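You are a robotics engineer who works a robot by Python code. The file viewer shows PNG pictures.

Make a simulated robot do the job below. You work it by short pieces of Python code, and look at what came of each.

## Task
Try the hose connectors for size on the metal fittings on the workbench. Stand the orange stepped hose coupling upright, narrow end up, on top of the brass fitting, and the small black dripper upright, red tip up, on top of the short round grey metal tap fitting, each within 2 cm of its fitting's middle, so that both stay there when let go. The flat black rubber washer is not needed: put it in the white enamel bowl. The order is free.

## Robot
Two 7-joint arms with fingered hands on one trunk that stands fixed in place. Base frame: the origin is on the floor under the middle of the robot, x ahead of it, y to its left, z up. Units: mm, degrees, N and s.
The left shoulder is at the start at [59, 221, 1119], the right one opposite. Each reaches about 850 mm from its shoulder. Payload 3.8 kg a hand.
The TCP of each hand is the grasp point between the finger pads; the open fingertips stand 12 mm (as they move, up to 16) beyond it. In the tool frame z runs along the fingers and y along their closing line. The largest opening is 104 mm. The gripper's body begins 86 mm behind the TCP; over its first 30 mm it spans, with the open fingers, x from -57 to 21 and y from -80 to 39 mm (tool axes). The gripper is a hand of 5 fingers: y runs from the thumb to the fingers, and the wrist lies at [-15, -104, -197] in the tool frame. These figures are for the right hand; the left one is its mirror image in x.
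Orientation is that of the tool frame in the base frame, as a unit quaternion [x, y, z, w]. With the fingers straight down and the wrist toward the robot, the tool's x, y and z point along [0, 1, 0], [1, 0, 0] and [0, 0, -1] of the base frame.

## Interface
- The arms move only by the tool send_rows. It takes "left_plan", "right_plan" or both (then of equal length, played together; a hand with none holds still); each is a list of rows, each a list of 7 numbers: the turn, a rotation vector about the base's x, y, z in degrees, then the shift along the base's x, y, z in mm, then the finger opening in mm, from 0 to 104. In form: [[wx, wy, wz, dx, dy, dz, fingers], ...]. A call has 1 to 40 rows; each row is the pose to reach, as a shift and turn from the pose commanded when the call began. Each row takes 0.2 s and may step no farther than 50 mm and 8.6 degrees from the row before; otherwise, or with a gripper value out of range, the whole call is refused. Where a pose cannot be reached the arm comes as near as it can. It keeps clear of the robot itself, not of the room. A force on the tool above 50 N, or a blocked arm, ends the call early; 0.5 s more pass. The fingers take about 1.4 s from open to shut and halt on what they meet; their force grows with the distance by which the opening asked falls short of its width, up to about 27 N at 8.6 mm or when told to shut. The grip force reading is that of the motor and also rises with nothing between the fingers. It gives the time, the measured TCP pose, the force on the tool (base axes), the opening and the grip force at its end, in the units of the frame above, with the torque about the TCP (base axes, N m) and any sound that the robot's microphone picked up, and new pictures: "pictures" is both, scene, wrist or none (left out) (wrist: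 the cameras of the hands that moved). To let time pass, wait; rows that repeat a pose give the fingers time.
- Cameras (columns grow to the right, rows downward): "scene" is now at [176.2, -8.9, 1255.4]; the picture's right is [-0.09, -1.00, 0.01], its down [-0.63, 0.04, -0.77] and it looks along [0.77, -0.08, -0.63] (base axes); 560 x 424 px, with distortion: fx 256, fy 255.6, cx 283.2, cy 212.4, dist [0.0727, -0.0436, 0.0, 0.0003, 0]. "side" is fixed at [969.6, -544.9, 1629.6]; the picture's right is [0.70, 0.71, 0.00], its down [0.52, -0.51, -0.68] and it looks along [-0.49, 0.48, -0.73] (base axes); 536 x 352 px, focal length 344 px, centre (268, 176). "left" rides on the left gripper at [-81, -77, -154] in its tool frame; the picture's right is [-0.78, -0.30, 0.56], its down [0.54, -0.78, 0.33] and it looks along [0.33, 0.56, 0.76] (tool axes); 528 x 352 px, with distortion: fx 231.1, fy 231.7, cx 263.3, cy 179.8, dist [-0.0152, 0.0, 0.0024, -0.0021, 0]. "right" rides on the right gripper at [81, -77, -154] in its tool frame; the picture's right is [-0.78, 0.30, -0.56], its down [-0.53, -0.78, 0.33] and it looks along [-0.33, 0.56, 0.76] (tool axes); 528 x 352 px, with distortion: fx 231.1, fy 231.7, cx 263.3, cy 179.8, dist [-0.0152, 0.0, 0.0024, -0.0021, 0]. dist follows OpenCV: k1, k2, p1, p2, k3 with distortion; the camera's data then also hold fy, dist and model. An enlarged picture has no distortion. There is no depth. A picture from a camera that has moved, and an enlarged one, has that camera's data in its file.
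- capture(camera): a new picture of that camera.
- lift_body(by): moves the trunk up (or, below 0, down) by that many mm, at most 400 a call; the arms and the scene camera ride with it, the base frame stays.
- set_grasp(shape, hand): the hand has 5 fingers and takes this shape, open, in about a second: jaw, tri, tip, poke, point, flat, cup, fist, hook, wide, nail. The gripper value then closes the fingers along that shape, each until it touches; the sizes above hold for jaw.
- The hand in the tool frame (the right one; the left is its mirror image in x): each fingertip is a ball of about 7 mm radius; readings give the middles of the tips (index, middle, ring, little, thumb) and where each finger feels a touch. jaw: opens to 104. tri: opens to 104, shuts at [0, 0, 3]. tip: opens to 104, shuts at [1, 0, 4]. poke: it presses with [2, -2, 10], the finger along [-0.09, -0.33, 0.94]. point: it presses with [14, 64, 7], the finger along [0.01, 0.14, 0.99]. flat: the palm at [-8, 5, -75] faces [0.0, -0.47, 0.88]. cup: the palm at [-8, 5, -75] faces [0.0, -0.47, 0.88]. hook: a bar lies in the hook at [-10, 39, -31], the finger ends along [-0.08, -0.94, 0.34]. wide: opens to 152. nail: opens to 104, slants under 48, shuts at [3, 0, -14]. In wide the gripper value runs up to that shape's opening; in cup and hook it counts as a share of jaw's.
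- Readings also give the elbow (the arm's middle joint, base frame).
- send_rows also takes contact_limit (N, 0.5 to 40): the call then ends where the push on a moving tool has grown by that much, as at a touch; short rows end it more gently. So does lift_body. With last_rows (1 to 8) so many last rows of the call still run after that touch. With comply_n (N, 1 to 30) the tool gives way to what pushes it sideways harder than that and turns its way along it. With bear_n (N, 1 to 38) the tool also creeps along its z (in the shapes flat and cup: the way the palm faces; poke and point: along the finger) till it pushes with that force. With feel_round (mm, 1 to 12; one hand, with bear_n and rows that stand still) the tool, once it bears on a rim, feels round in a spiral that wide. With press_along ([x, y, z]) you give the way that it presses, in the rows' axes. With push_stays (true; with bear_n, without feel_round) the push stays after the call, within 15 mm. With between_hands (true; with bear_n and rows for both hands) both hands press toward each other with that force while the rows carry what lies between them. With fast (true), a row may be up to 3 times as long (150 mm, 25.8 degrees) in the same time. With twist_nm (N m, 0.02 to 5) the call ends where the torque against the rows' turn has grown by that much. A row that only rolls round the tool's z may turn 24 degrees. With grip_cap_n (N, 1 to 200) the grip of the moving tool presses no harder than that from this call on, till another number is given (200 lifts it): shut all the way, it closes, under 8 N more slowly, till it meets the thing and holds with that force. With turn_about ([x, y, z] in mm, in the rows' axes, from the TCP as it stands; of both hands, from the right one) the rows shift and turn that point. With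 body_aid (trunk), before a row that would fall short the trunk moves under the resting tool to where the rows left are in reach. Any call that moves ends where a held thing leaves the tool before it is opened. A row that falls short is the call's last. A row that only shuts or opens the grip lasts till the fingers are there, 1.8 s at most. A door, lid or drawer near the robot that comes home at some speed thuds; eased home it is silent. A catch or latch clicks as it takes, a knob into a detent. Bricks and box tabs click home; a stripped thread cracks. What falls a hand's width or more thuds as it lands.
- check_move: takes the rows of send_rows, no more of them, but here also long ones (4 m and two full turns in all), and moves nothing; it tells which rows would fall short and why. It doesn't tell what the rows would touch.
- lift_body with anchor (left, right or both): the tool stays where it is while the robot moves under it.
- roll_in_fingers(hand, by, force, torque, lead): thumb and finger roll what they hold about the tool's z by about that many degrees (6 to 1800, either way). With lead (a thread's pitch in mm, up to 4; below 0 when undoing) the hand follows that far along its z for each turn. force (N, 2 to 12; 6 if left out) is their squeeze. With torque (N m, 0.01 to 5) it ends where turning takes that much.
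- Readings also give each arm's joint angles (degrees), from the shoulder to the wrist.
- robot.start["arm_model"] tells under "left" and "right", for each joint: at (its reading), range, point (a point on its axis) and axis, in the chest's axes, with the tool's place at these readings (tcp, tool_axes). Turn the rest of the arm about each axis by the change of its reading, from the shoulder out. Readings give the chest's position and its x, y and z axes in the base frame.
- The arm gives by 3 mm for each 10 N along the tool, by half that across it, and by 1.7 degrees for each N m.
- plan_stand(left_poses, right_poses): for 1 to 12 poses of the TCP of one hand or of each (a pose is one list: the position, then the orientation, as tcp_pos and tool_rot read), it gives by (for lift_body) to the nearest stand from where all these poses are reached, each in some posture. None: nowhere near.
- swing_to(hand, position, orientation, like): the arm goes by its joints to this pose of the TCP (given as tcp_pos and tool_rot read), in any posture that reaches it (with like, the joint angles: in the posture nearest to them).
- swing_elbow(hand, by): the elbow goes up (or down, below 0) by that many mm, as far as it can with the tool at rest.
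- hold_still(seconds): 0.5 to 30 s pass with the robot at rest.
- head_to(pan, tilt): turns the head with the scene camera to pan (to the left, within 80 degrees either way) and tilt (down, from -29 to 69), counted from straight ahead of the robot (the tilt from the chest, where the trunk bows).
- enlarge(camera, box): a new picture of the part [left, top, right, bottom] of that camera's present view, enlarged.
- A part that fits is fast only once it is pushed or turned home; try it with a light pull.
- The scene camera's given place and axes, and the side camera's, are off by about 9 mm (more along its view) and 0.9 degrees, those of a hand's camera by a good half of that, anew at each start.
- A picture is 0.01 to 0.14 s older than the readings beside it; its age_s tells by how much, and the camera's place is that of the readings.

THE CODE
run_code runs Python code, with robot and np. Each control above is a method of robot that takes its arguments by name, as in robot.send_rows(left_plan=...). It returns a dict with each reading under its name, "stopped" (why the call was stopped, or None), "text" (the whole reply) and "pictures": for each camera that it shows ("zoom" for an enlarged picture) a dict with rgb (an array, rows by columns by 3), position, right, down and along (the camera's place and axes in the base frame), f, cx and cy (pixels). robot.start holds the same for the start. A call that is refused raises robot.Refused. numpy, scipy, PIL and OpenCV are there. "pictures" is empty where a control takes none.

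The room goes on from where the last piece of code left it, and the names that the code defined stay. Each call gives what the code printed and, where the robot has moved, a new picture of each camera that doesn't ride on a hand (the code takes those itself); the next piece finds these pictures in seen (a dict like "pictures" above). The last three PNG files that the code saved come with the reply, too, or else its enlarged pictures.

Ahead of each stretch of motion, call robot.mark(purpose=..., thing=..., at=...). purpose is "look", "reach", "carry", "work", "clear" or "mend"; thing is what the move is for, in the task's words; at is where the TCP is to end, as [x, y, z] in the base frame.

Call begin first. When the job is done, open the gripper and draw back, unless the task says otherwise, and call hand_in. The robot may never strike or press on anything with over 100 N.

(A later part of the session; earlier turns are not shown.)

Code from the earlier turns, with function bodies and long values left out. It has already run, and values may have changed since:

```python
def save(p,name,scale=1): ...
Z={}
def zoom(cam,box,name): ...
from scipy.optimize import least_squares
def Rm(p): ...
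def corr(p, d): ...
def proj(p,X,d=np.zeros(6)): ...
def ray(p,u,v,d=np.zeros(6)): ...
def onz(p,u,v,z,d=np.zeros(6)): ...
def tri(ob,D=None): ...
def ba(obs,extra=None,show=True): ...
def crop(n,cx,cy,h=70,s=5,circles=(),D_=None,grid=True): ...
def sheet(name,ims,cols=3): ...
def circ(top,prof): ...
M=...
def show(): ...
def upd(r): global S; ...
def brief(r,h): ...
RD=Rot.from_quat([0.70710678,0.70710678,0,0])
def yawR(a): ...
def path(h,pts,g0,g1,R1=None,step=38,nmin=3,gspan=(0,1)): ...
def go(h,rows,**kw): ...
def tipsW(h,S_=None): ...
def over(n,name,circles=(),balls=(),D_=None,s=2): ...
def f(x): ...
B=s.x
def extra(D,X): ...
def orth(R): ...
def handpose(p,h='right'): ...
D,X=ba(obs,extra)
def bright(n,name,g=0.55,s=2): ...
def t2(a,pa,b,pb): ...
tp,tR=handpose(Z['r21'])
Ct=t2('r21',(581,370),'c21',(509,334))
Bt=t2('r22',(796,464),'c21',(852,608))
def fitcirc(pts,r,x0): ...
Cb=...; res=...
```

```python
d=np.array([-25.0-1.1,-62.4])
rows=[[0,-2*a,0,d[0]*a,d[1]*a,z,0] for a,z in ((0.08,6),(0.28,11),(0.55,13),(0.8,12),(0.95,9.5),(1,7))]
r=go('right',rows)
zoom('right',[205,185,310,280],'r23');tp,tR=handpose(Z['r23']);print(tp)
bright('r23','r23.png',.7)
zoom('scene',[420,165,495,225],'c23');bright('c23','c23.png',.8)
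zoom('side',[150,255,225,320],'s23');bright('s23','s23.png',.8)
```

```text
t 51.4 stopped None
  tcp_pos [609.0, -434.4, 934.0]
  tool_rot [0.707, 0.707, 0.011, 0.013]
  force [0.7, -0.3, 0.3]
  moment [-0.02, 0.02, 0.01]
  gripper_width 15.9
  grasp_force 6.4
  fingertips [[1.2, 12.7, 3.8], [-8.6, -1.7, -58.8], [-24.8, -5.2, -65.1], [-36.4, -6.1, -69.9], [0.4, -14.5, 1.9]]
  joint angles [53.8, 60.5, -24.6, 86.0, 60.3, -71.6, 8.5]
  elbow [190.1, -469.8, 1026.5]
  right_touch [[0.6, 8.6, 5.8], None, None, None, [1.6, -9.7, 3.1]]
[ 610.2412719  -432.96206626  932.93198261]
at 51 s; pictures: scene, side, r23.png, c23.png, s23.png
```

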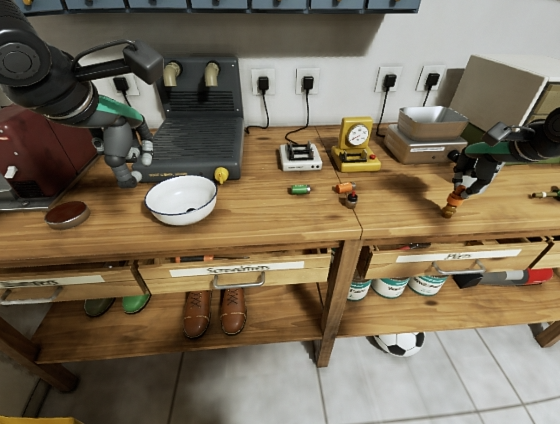

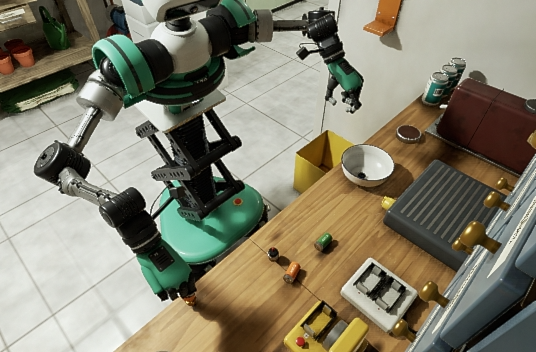

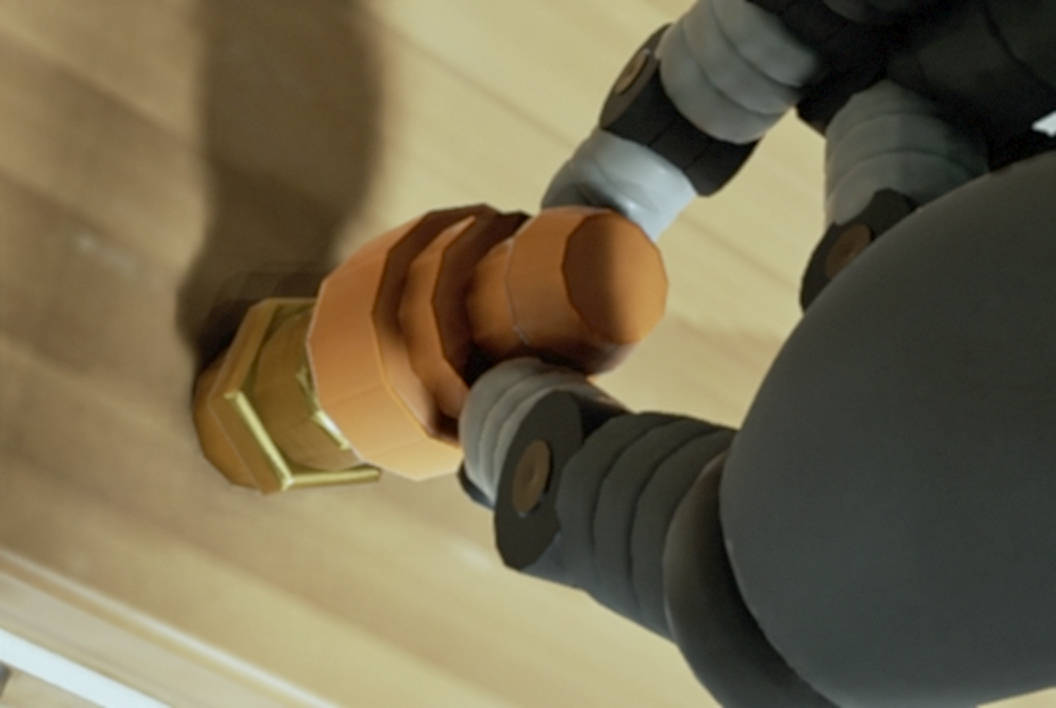

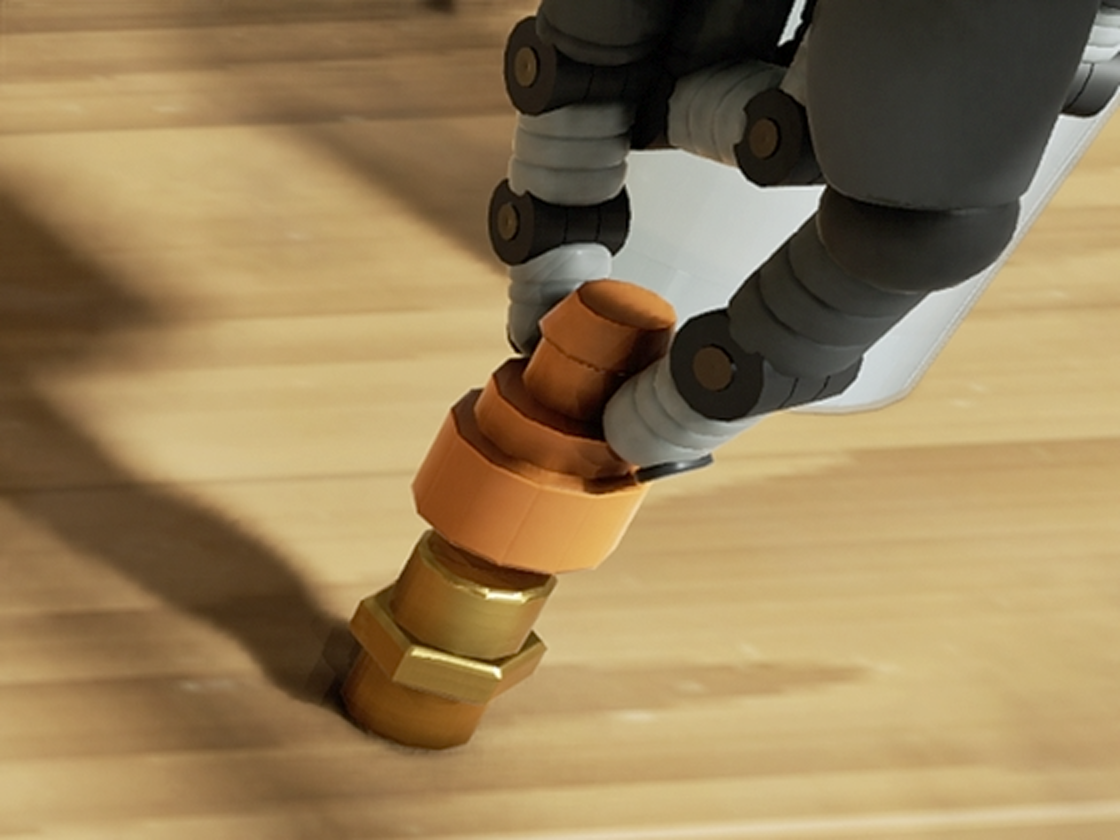

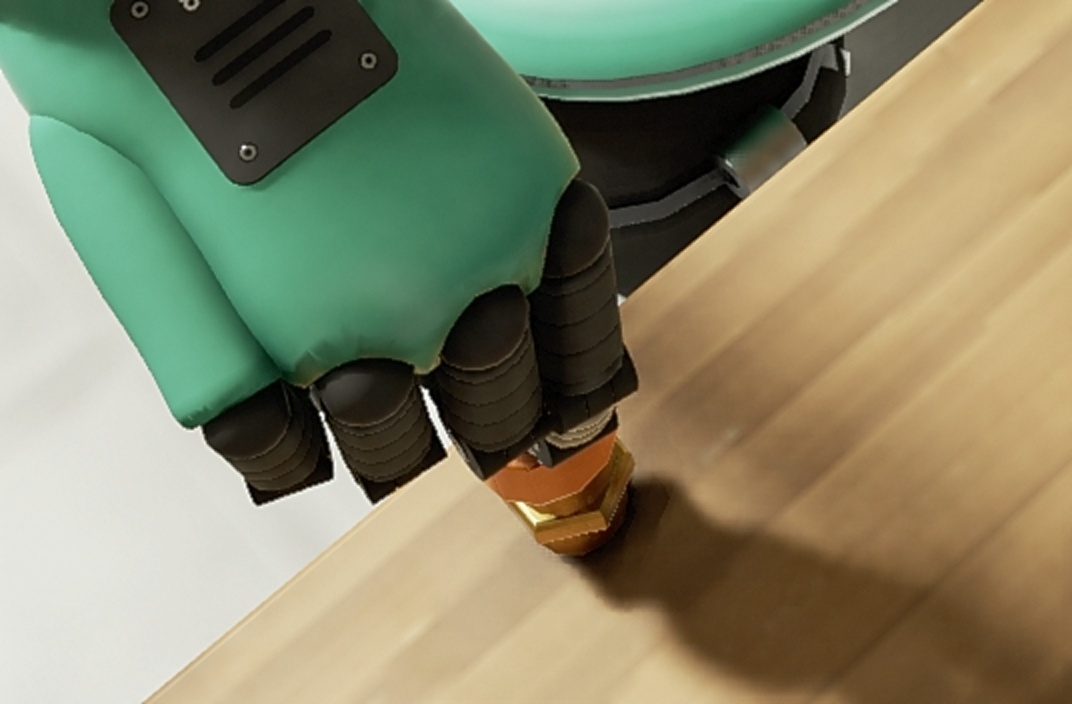

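```python
Ct=t2('r23',(615,277),'c23',(627,305))
Cb,res=fitcirc({'r23':[(322,279),(306,342),(319,406),(360,458),(417,480)],'c23':[(413,486),(420,514),(453,546),(503,567),(556,574),(597,569)],'s23':[(505,503),(546,505),(582,492),(608,466)]},15,Ct-[0,0,42]);print(Ct.round(1),Cb.round(1),res.round(1))
Bb,res=fitcirc({'r23':[(196,380),(194,420),(206,455),(232,482)],'c23':[(342,697),(352,720),(385,741),(432,749),(466,743)],'s23':[(548,548),(580,556),(606,546),(624,522)]},10,X['brass']-[0,0,33]);print(Bb.round(1),res.round(1))
Bt=Bb+[0,0,33.3]
for n in ('r23','c23','s23'):over(n,n+'.png',[(Cb,15),(Ct,7),(Bb,10),(Bt,10)])
```

```text
[ 608.6 -429.5  944.2] [ 611.  -431.7  900. ] [ 1.7  1.8  1.7  1.2  0.6 -0.6 -1.3 -0.8 -0.7 -0.8  0.1  1.3  0.8  0.9
  0.6]
[ 609.8 -430.1  859.3] [ 1.8  1.5  1.4  1.4 -0.7 -0.8 -0.9 -1.2  0.4  0.9  1.1  1.   0.3]
at 51 s; pictures: r23.png, c23.png, s23.png
```

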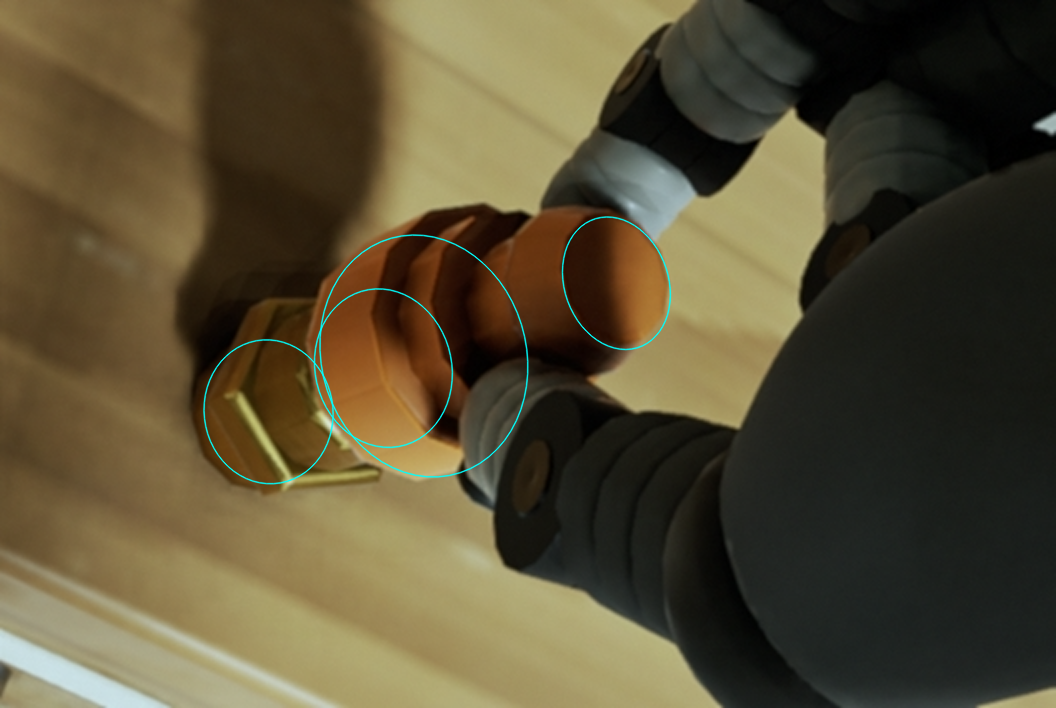

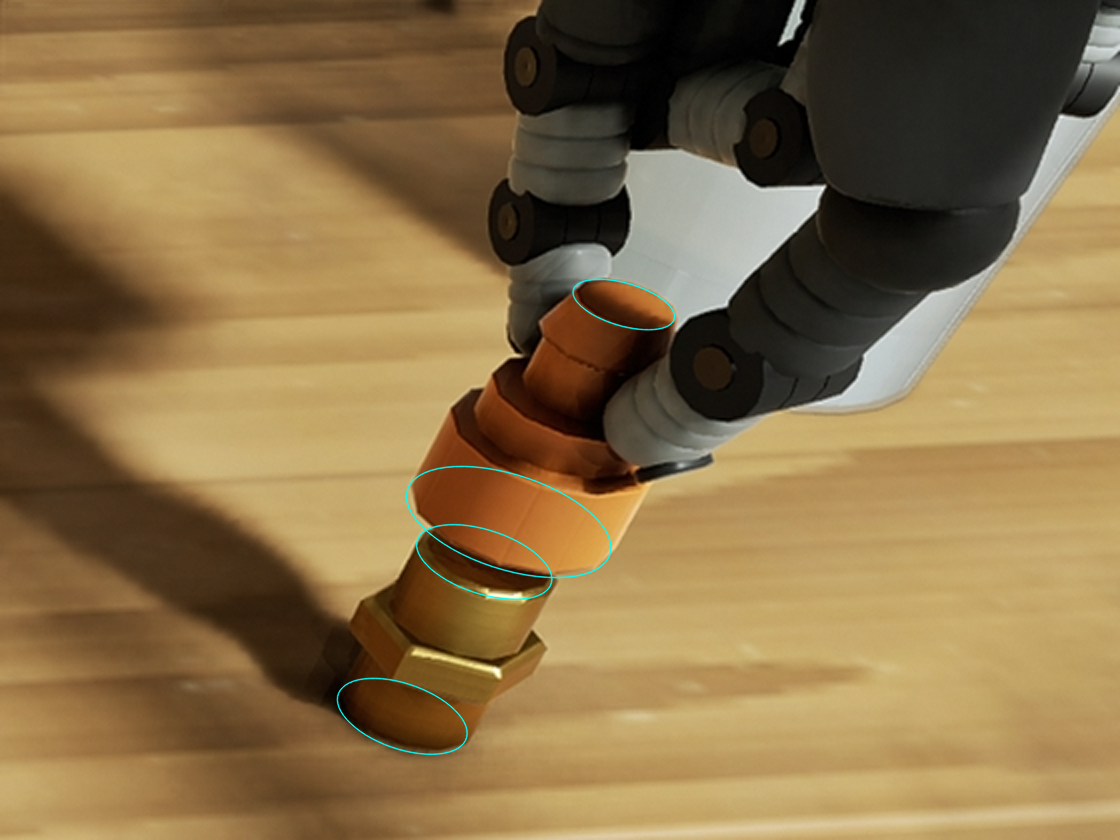

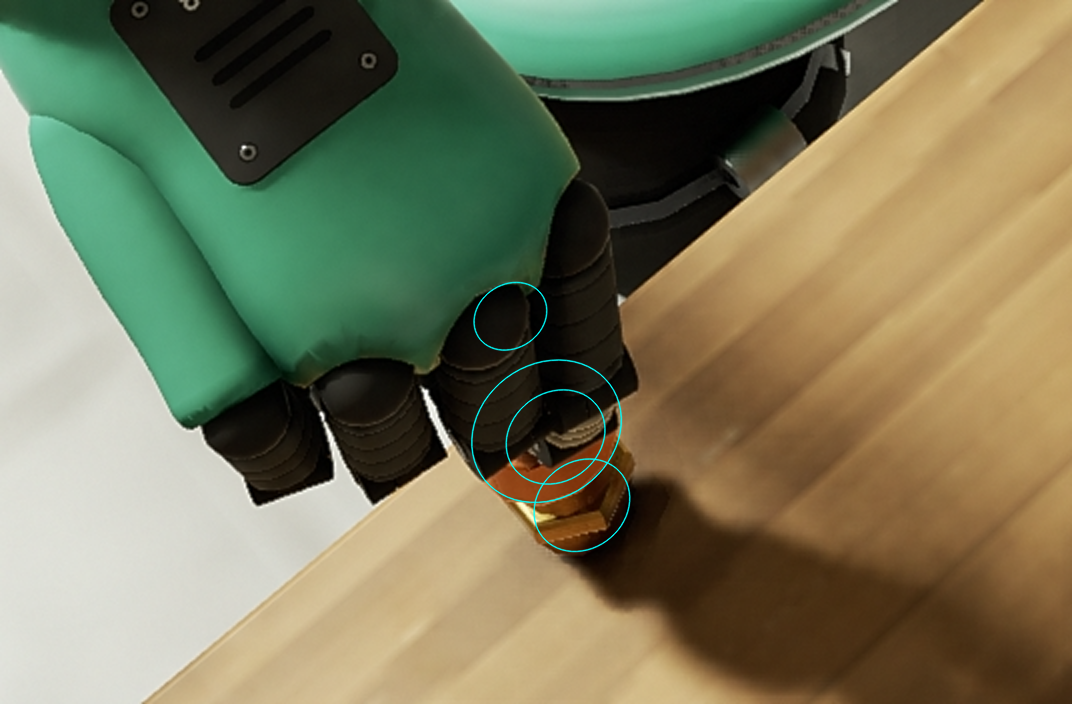

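```python
r=go('right',[[0,0,0,-0.6,0.9,-2.5,0],[0,0,0,-0.9,1.3,-4.5,0]]+[[0,0,0,-0.9,1.3,-z,0] for z in (6,7,8,9)],contact_limit=2)
zoom('right',[205,185,310,280],'r24');tp,tR=handpose(Z['r24']);print(tp)
bright('r24','r24.png',.7)
zoom('scene',[420,165,495,225],'c24');bright('c24','c24.png',.8)
zoom('side',[150,255,225,320],'s24');bright('s24','s24.png',.8)
```

```text
t 53.2 stopped stopped in row 6 (right hand): the force on the tool changed by as much as was asked; the commanded pose now lies on the row's line, as far along as the tool got
  tcp_pos [608.2, -432.0, 926.1]
  tool_rot [0.707, 0.707, 0.011, 0.014]
  force [0.2, -0.5, 1.7]
  moment [-0.02, 0.01, 0.0]
  gripper_width 15.9
  grasp_force 5.7
  fingertips [[1.2, 12.7, 3.8], [-8.6, -1.7, -58.8], [-24.2, -4.0, -65.0], [-36.4, -6.1, -69.9], [-1.1, -14.6, 2.5]]
  joint angles [52.4, 60.8, -24.4, 86.8, 60.1, -70.6, 9.2]
  elbow [182.4, -470.2, 1026.2]
  right_touch [[0.4, 9.8, 4.7], None, None, None, [-0.5, -8.9, 3.8]]
[ 607.17834542 -431.15082746  926.38304165]
at 53 s; pictures: scene, side, r24.png, c24.png, s24.png
```

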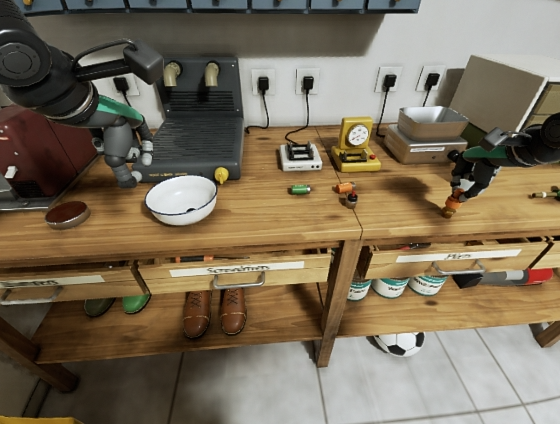

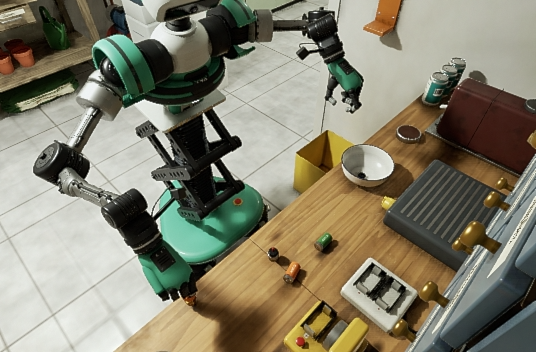

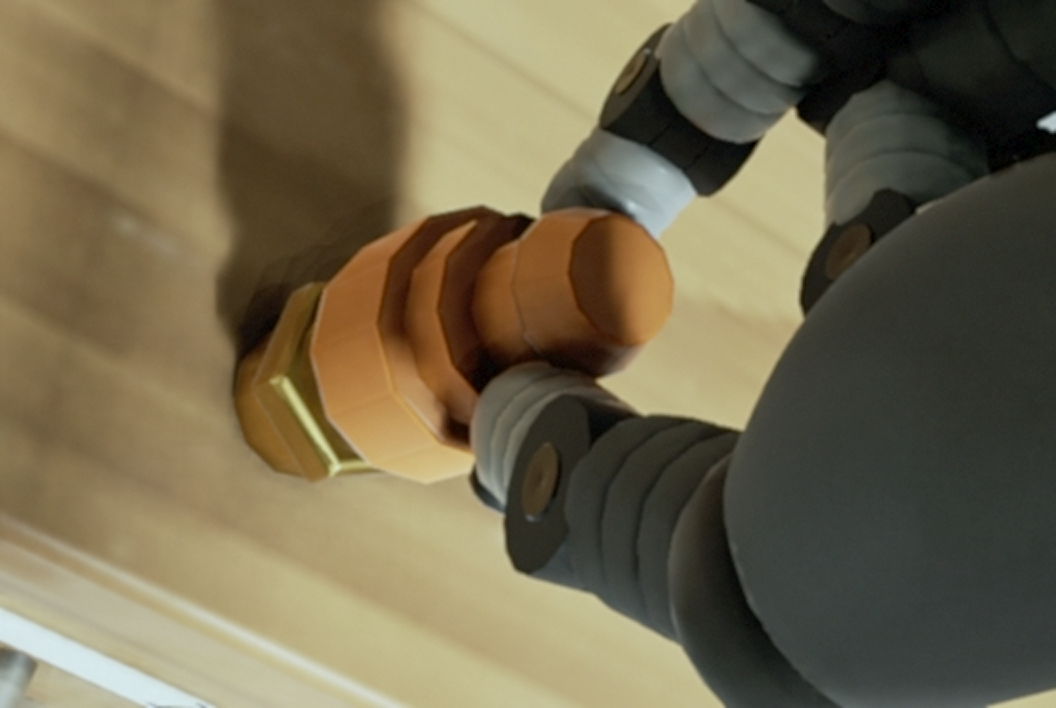

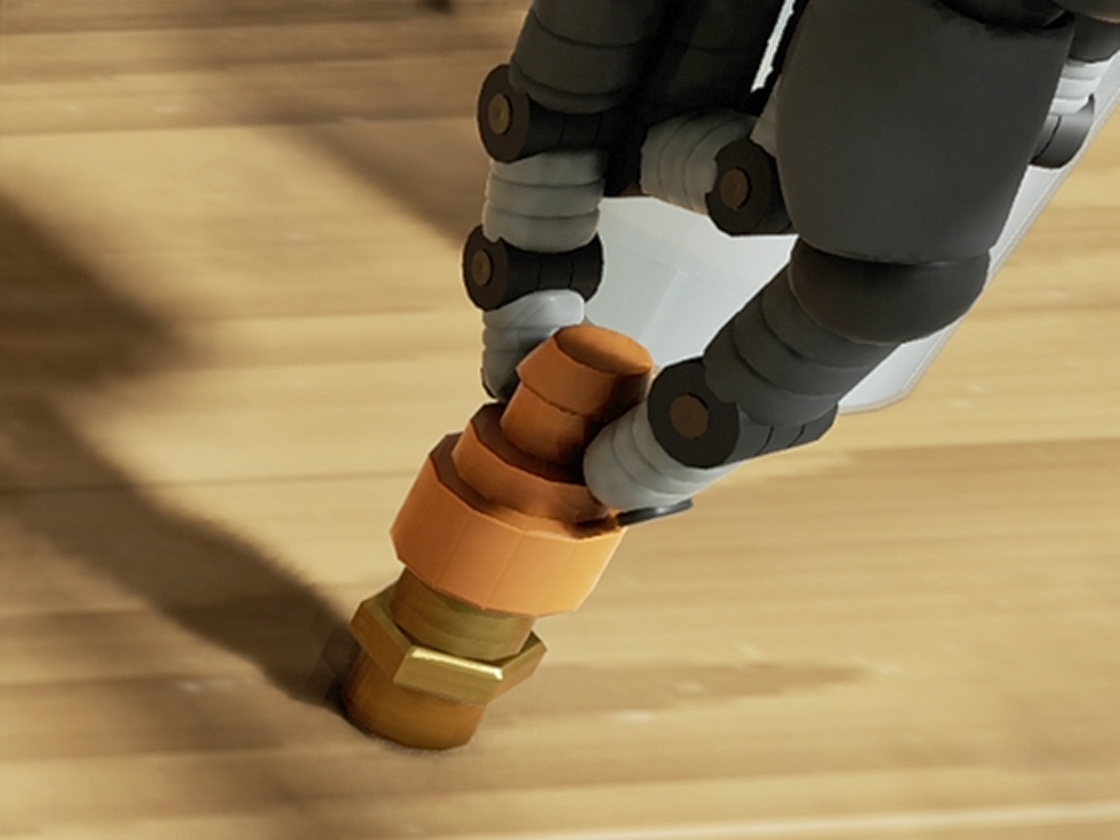

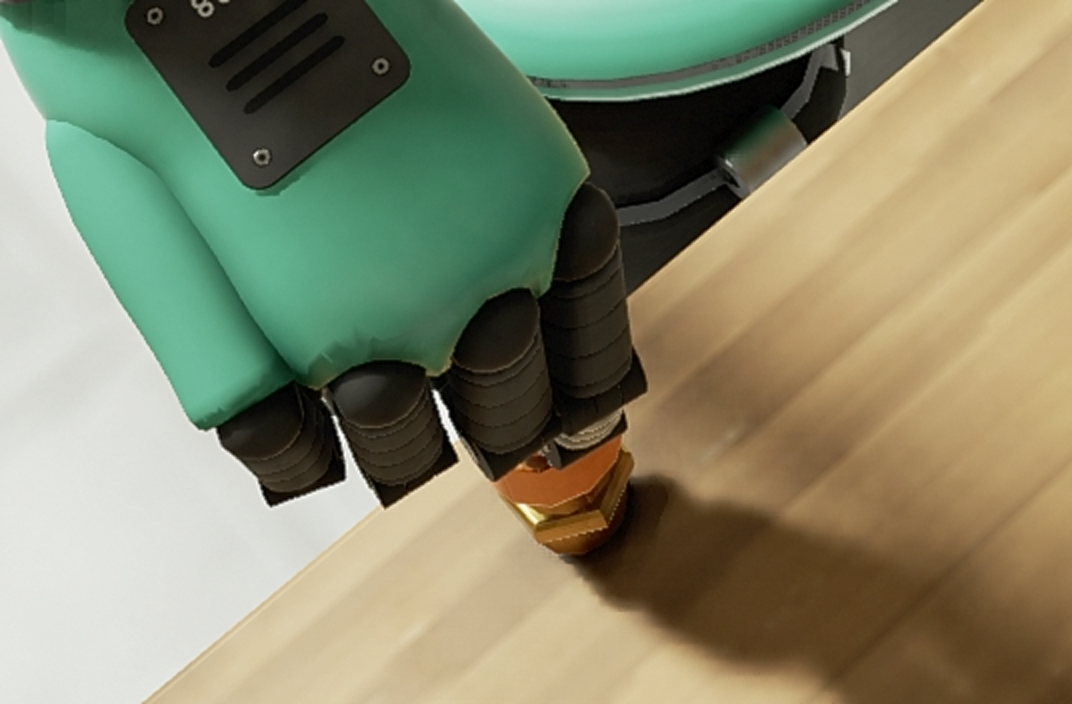

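```python
robot.mark(purpose='clear',thing='orange stepped hose coupling',at=[500,-400,1060])
r=go('right',[[0,0,0,0,0,0.6,13],[0,0,0,0,0,0.8,18],[0,0,0,0,0,1,24],[0,0,0,0,0,1,32],[0,0,0,0,0,1.5,42]])
zoom('right',[205,185,310,280],'r25');bright('r25','r25.png',.7)
zoom('scene',[420,165,495,225],'c25');bright('c25','c25.png',.8)
```

```text
t 55.5 stopped None
  tcp_pos [608.3, -431.2, 927.0]
  tool_rot [0.707, 0.707, 0.011, 0.013]
  force [-0.7, 0.4, -0.6]
  moment [-0.02, -0.03, 0.02]
  gripper_width 42.7
  grasp_force 0.2
  fingertips [[0.6, 28.4, 4.5], [-7.9, -3.8, -47.8], [-24.7, -7.2, -55.9], [-36.3, -8.4, -62.0], [-0.2, -30.0, 3.1]]
  joint angles [52.4, 60.9, -24.3, 86.8, 60.3, -70.7, 9.1]
  elbow [181.4, -471.0, 1024.6]
at 56 s; pictures: scene, side, r25.png, c25.png
```

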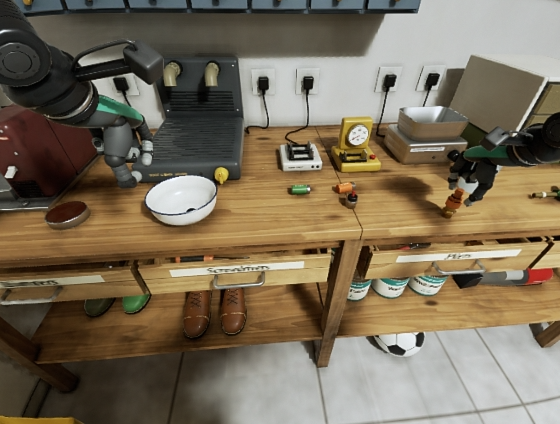

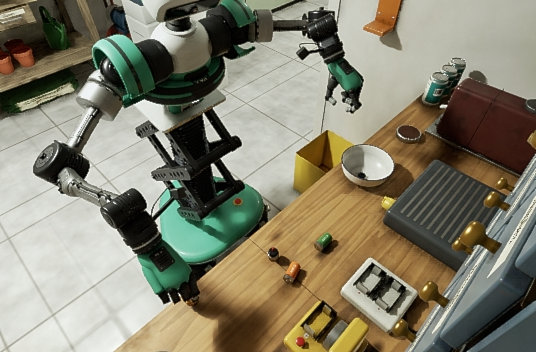

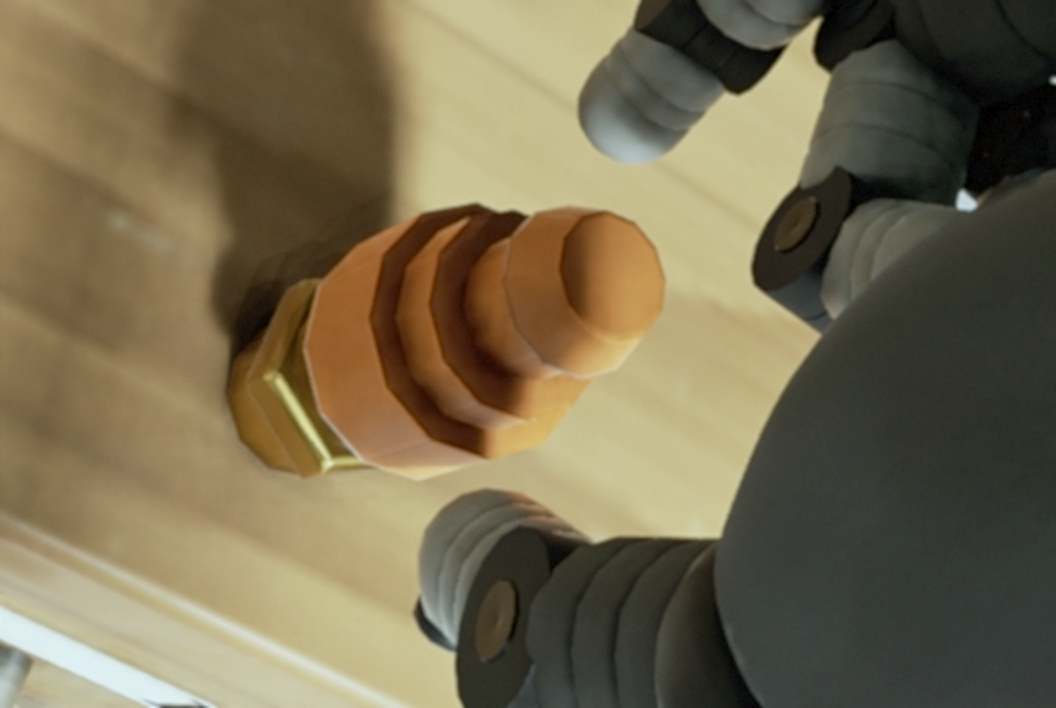

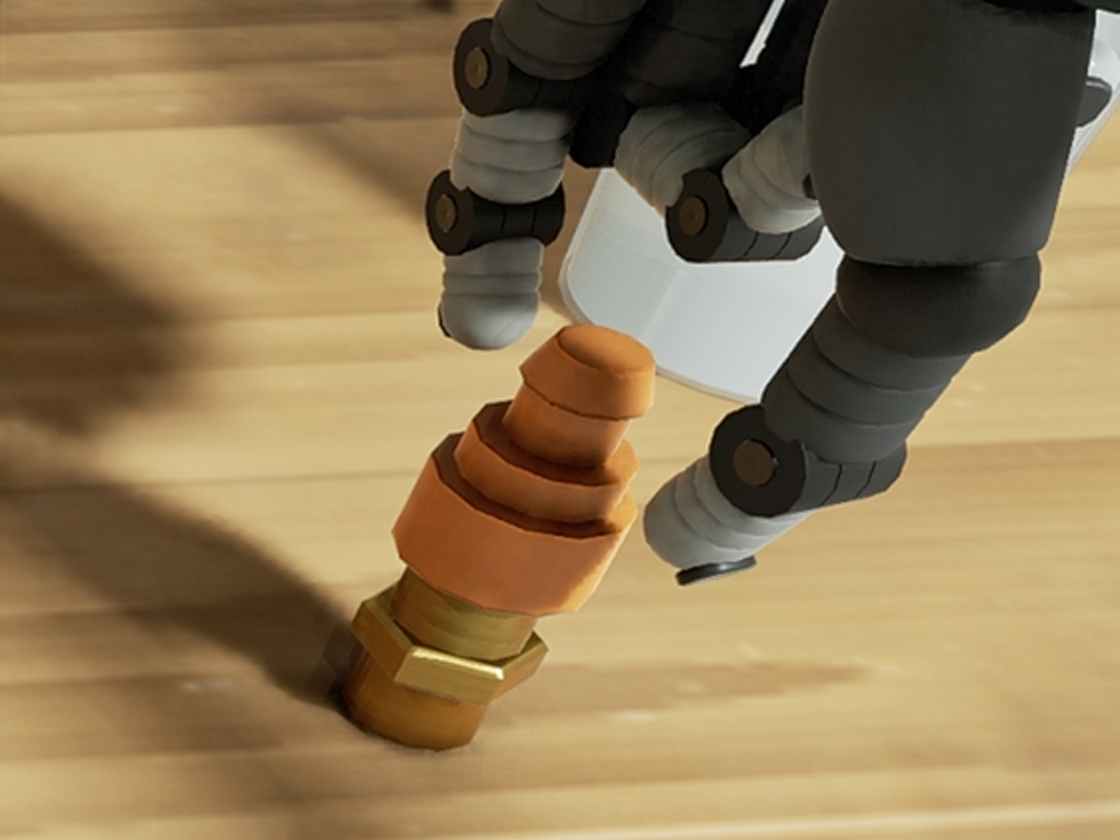

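```python
robot.mark(purpose='clear',thing='orange stepped hose coupling',at=[520,-400,1060])
rows=path('right',[[608,-431.3,960],[600,-428,995],[520,-400,1060]],42,90,RD,step=36,gspan=(0.25,1))
print(len(rows),robot.check_move(right_plan=rows)['text'])
r=go('right',rows)
zoom('scene',[325,170,475,230],'cF');bright('cF','cF.png',.9)
zoom('side',[165,225,305,325],'sF');bright('sF','sF.png',.9)
zoom('side',[325,125,415,195],'sF2');over('sF2','sF2.png',[([B[0],B[1],B[2]],B[3])])
```

```text
7 every row is in reach
right fingertips at the last pose, as now bent (base frame): [[547.0, -401.0, 1056.0], [515.0, -409.0, 1108.0], [512.0, -426.0, 1116.0], [512.0, -437.0, 1122.0], [490.0, -401.0, 1057.0]]
t 57.4 stopped None
  tcp_pos [520.4, -400.8, 1061.0]
  tool_rot [0.708, 0.706, 0.001, 0.001]
  force [-0.8, 0.6, 0.2]
  moment [0.0, -0.01, 0.0]
  gripper_width 89.3
  grasp_force 0.2
  fingertips [[0.0, 52.0, 4.4], [-8.4, -3.3, -46.5], [-24.7, -7.1, -54.7], [-36.3, -8.4, -62.0], [-0.4, -53.0, 2.5]]
  joint angles [57.7, 70.6, -15.7, 104.3, 70.3, -90.6, 18.6]
  elbow [156.8, -492.4, 1071.7]
at 57 s; pictures: scene, side, cF.png, sF.png, sF2.png
```

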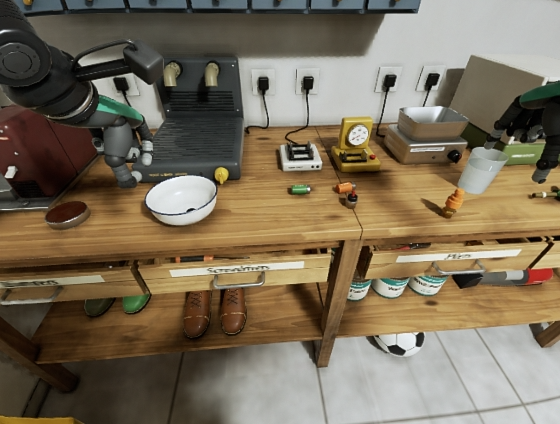

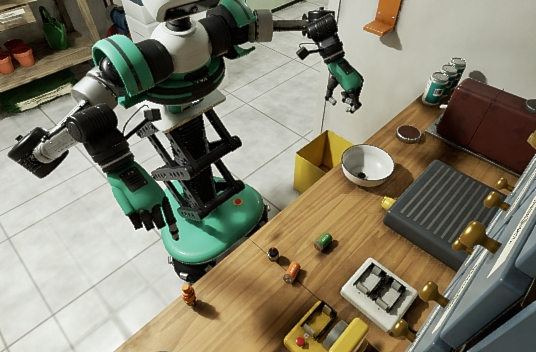

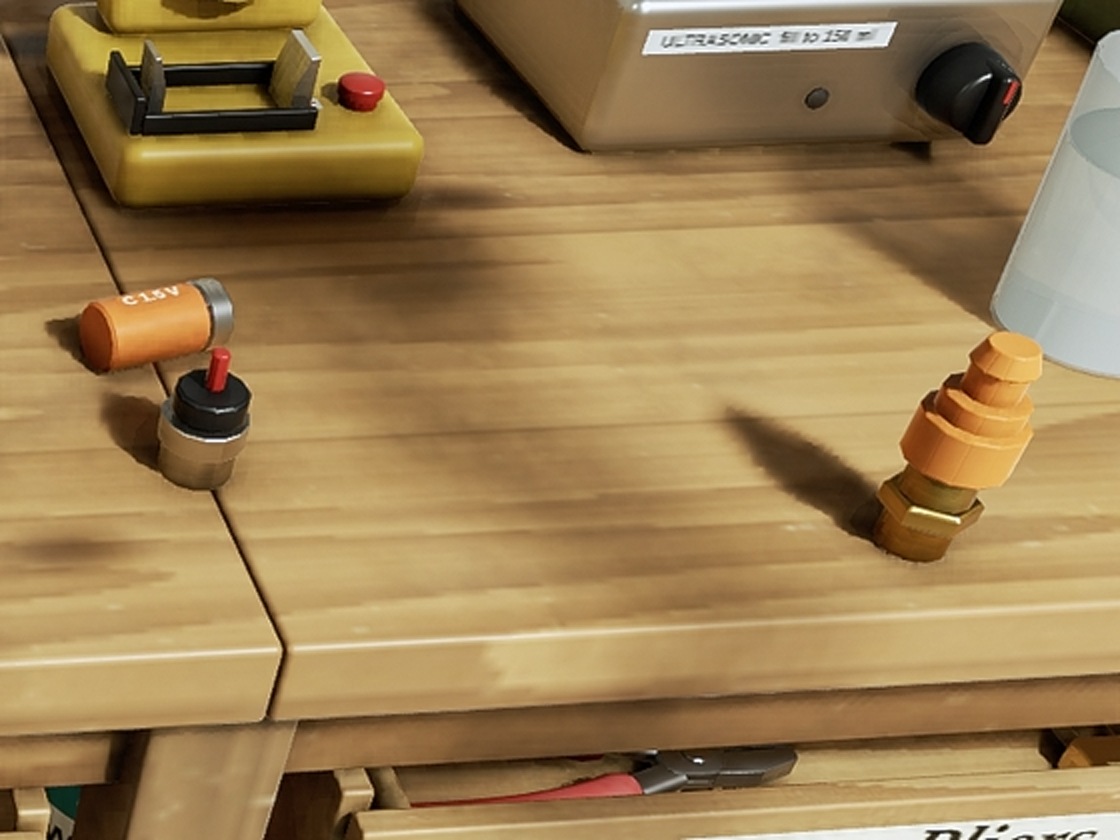

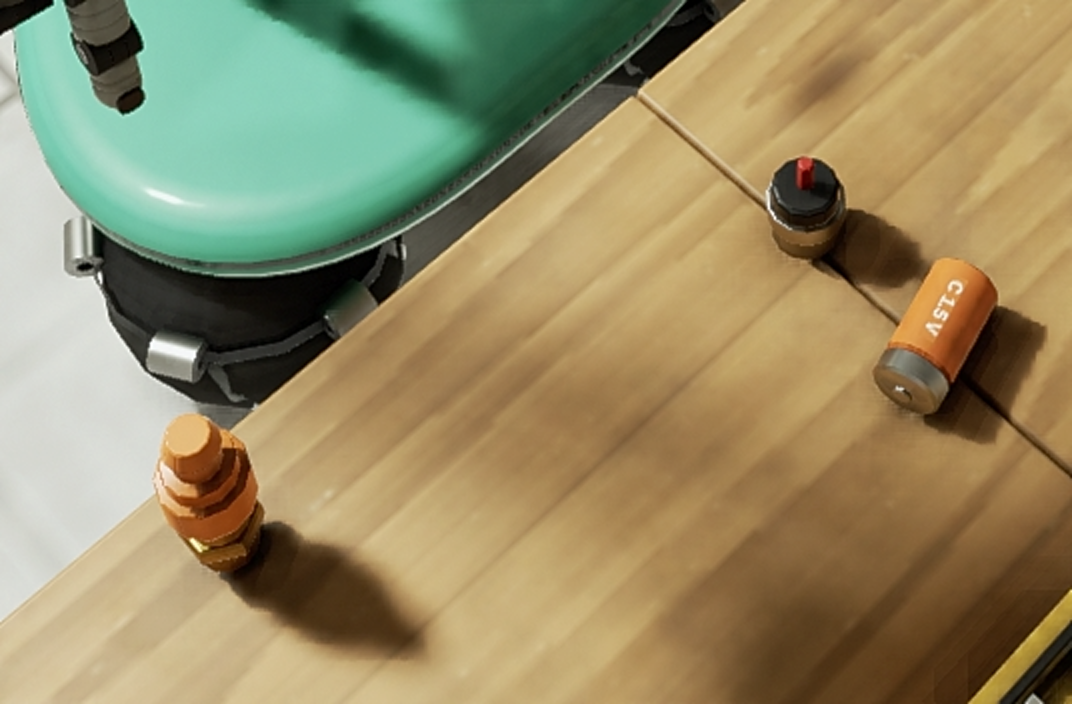

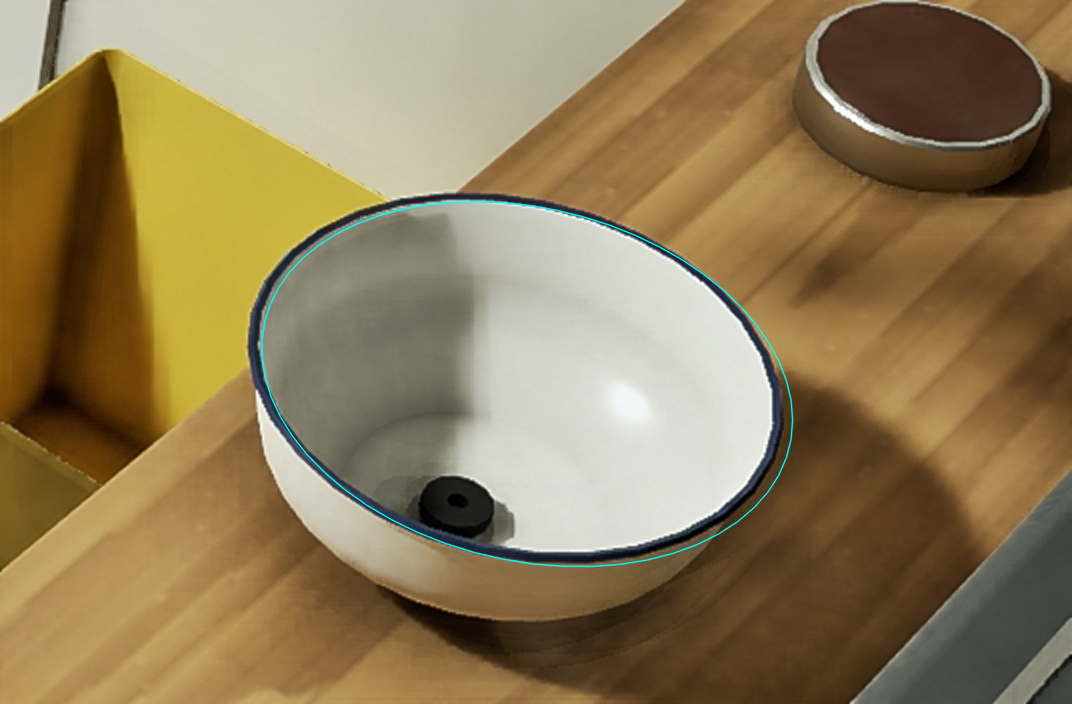

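```python
Ct=t2('cF',(1015,346),'sF',(188,434));Pt=t2('cF',(221,353),'sF',(805,163))
print('coupling top',Ct.round(1),'offset',(Ct-X['brass']).round(1))
print('dripper tip',Pt.round(1),'offset',(Pt-X['grey']).round(1))
pts=[(250,345),(330,228),(470,196),(640,232),(779,400),(720,515),(570,557),(400,520),(280,425)]
x,res=None,None
s=least_squares(lambda x:[np.hypot(*(onz(Z['sF2'],u/2,v/2,B[2],D['s'])[:2]-x))-B[3] for u,v in pts],B[:2]);print('bowl shift',(s.x-B[:2]).round(1))
```

```text
coupling top [ 609.  -430.8  934.9] offset [-1.   0.  42.1]
dripper tip [ 663.8 -218.1  904.7] offset [ 1.  -0.8 24.2]
bowl shift [-3.7  0.6]
at 57 s; pictures: none, as the robot has not moved
```

Request:
hand_in()

```text
Handed in.
```

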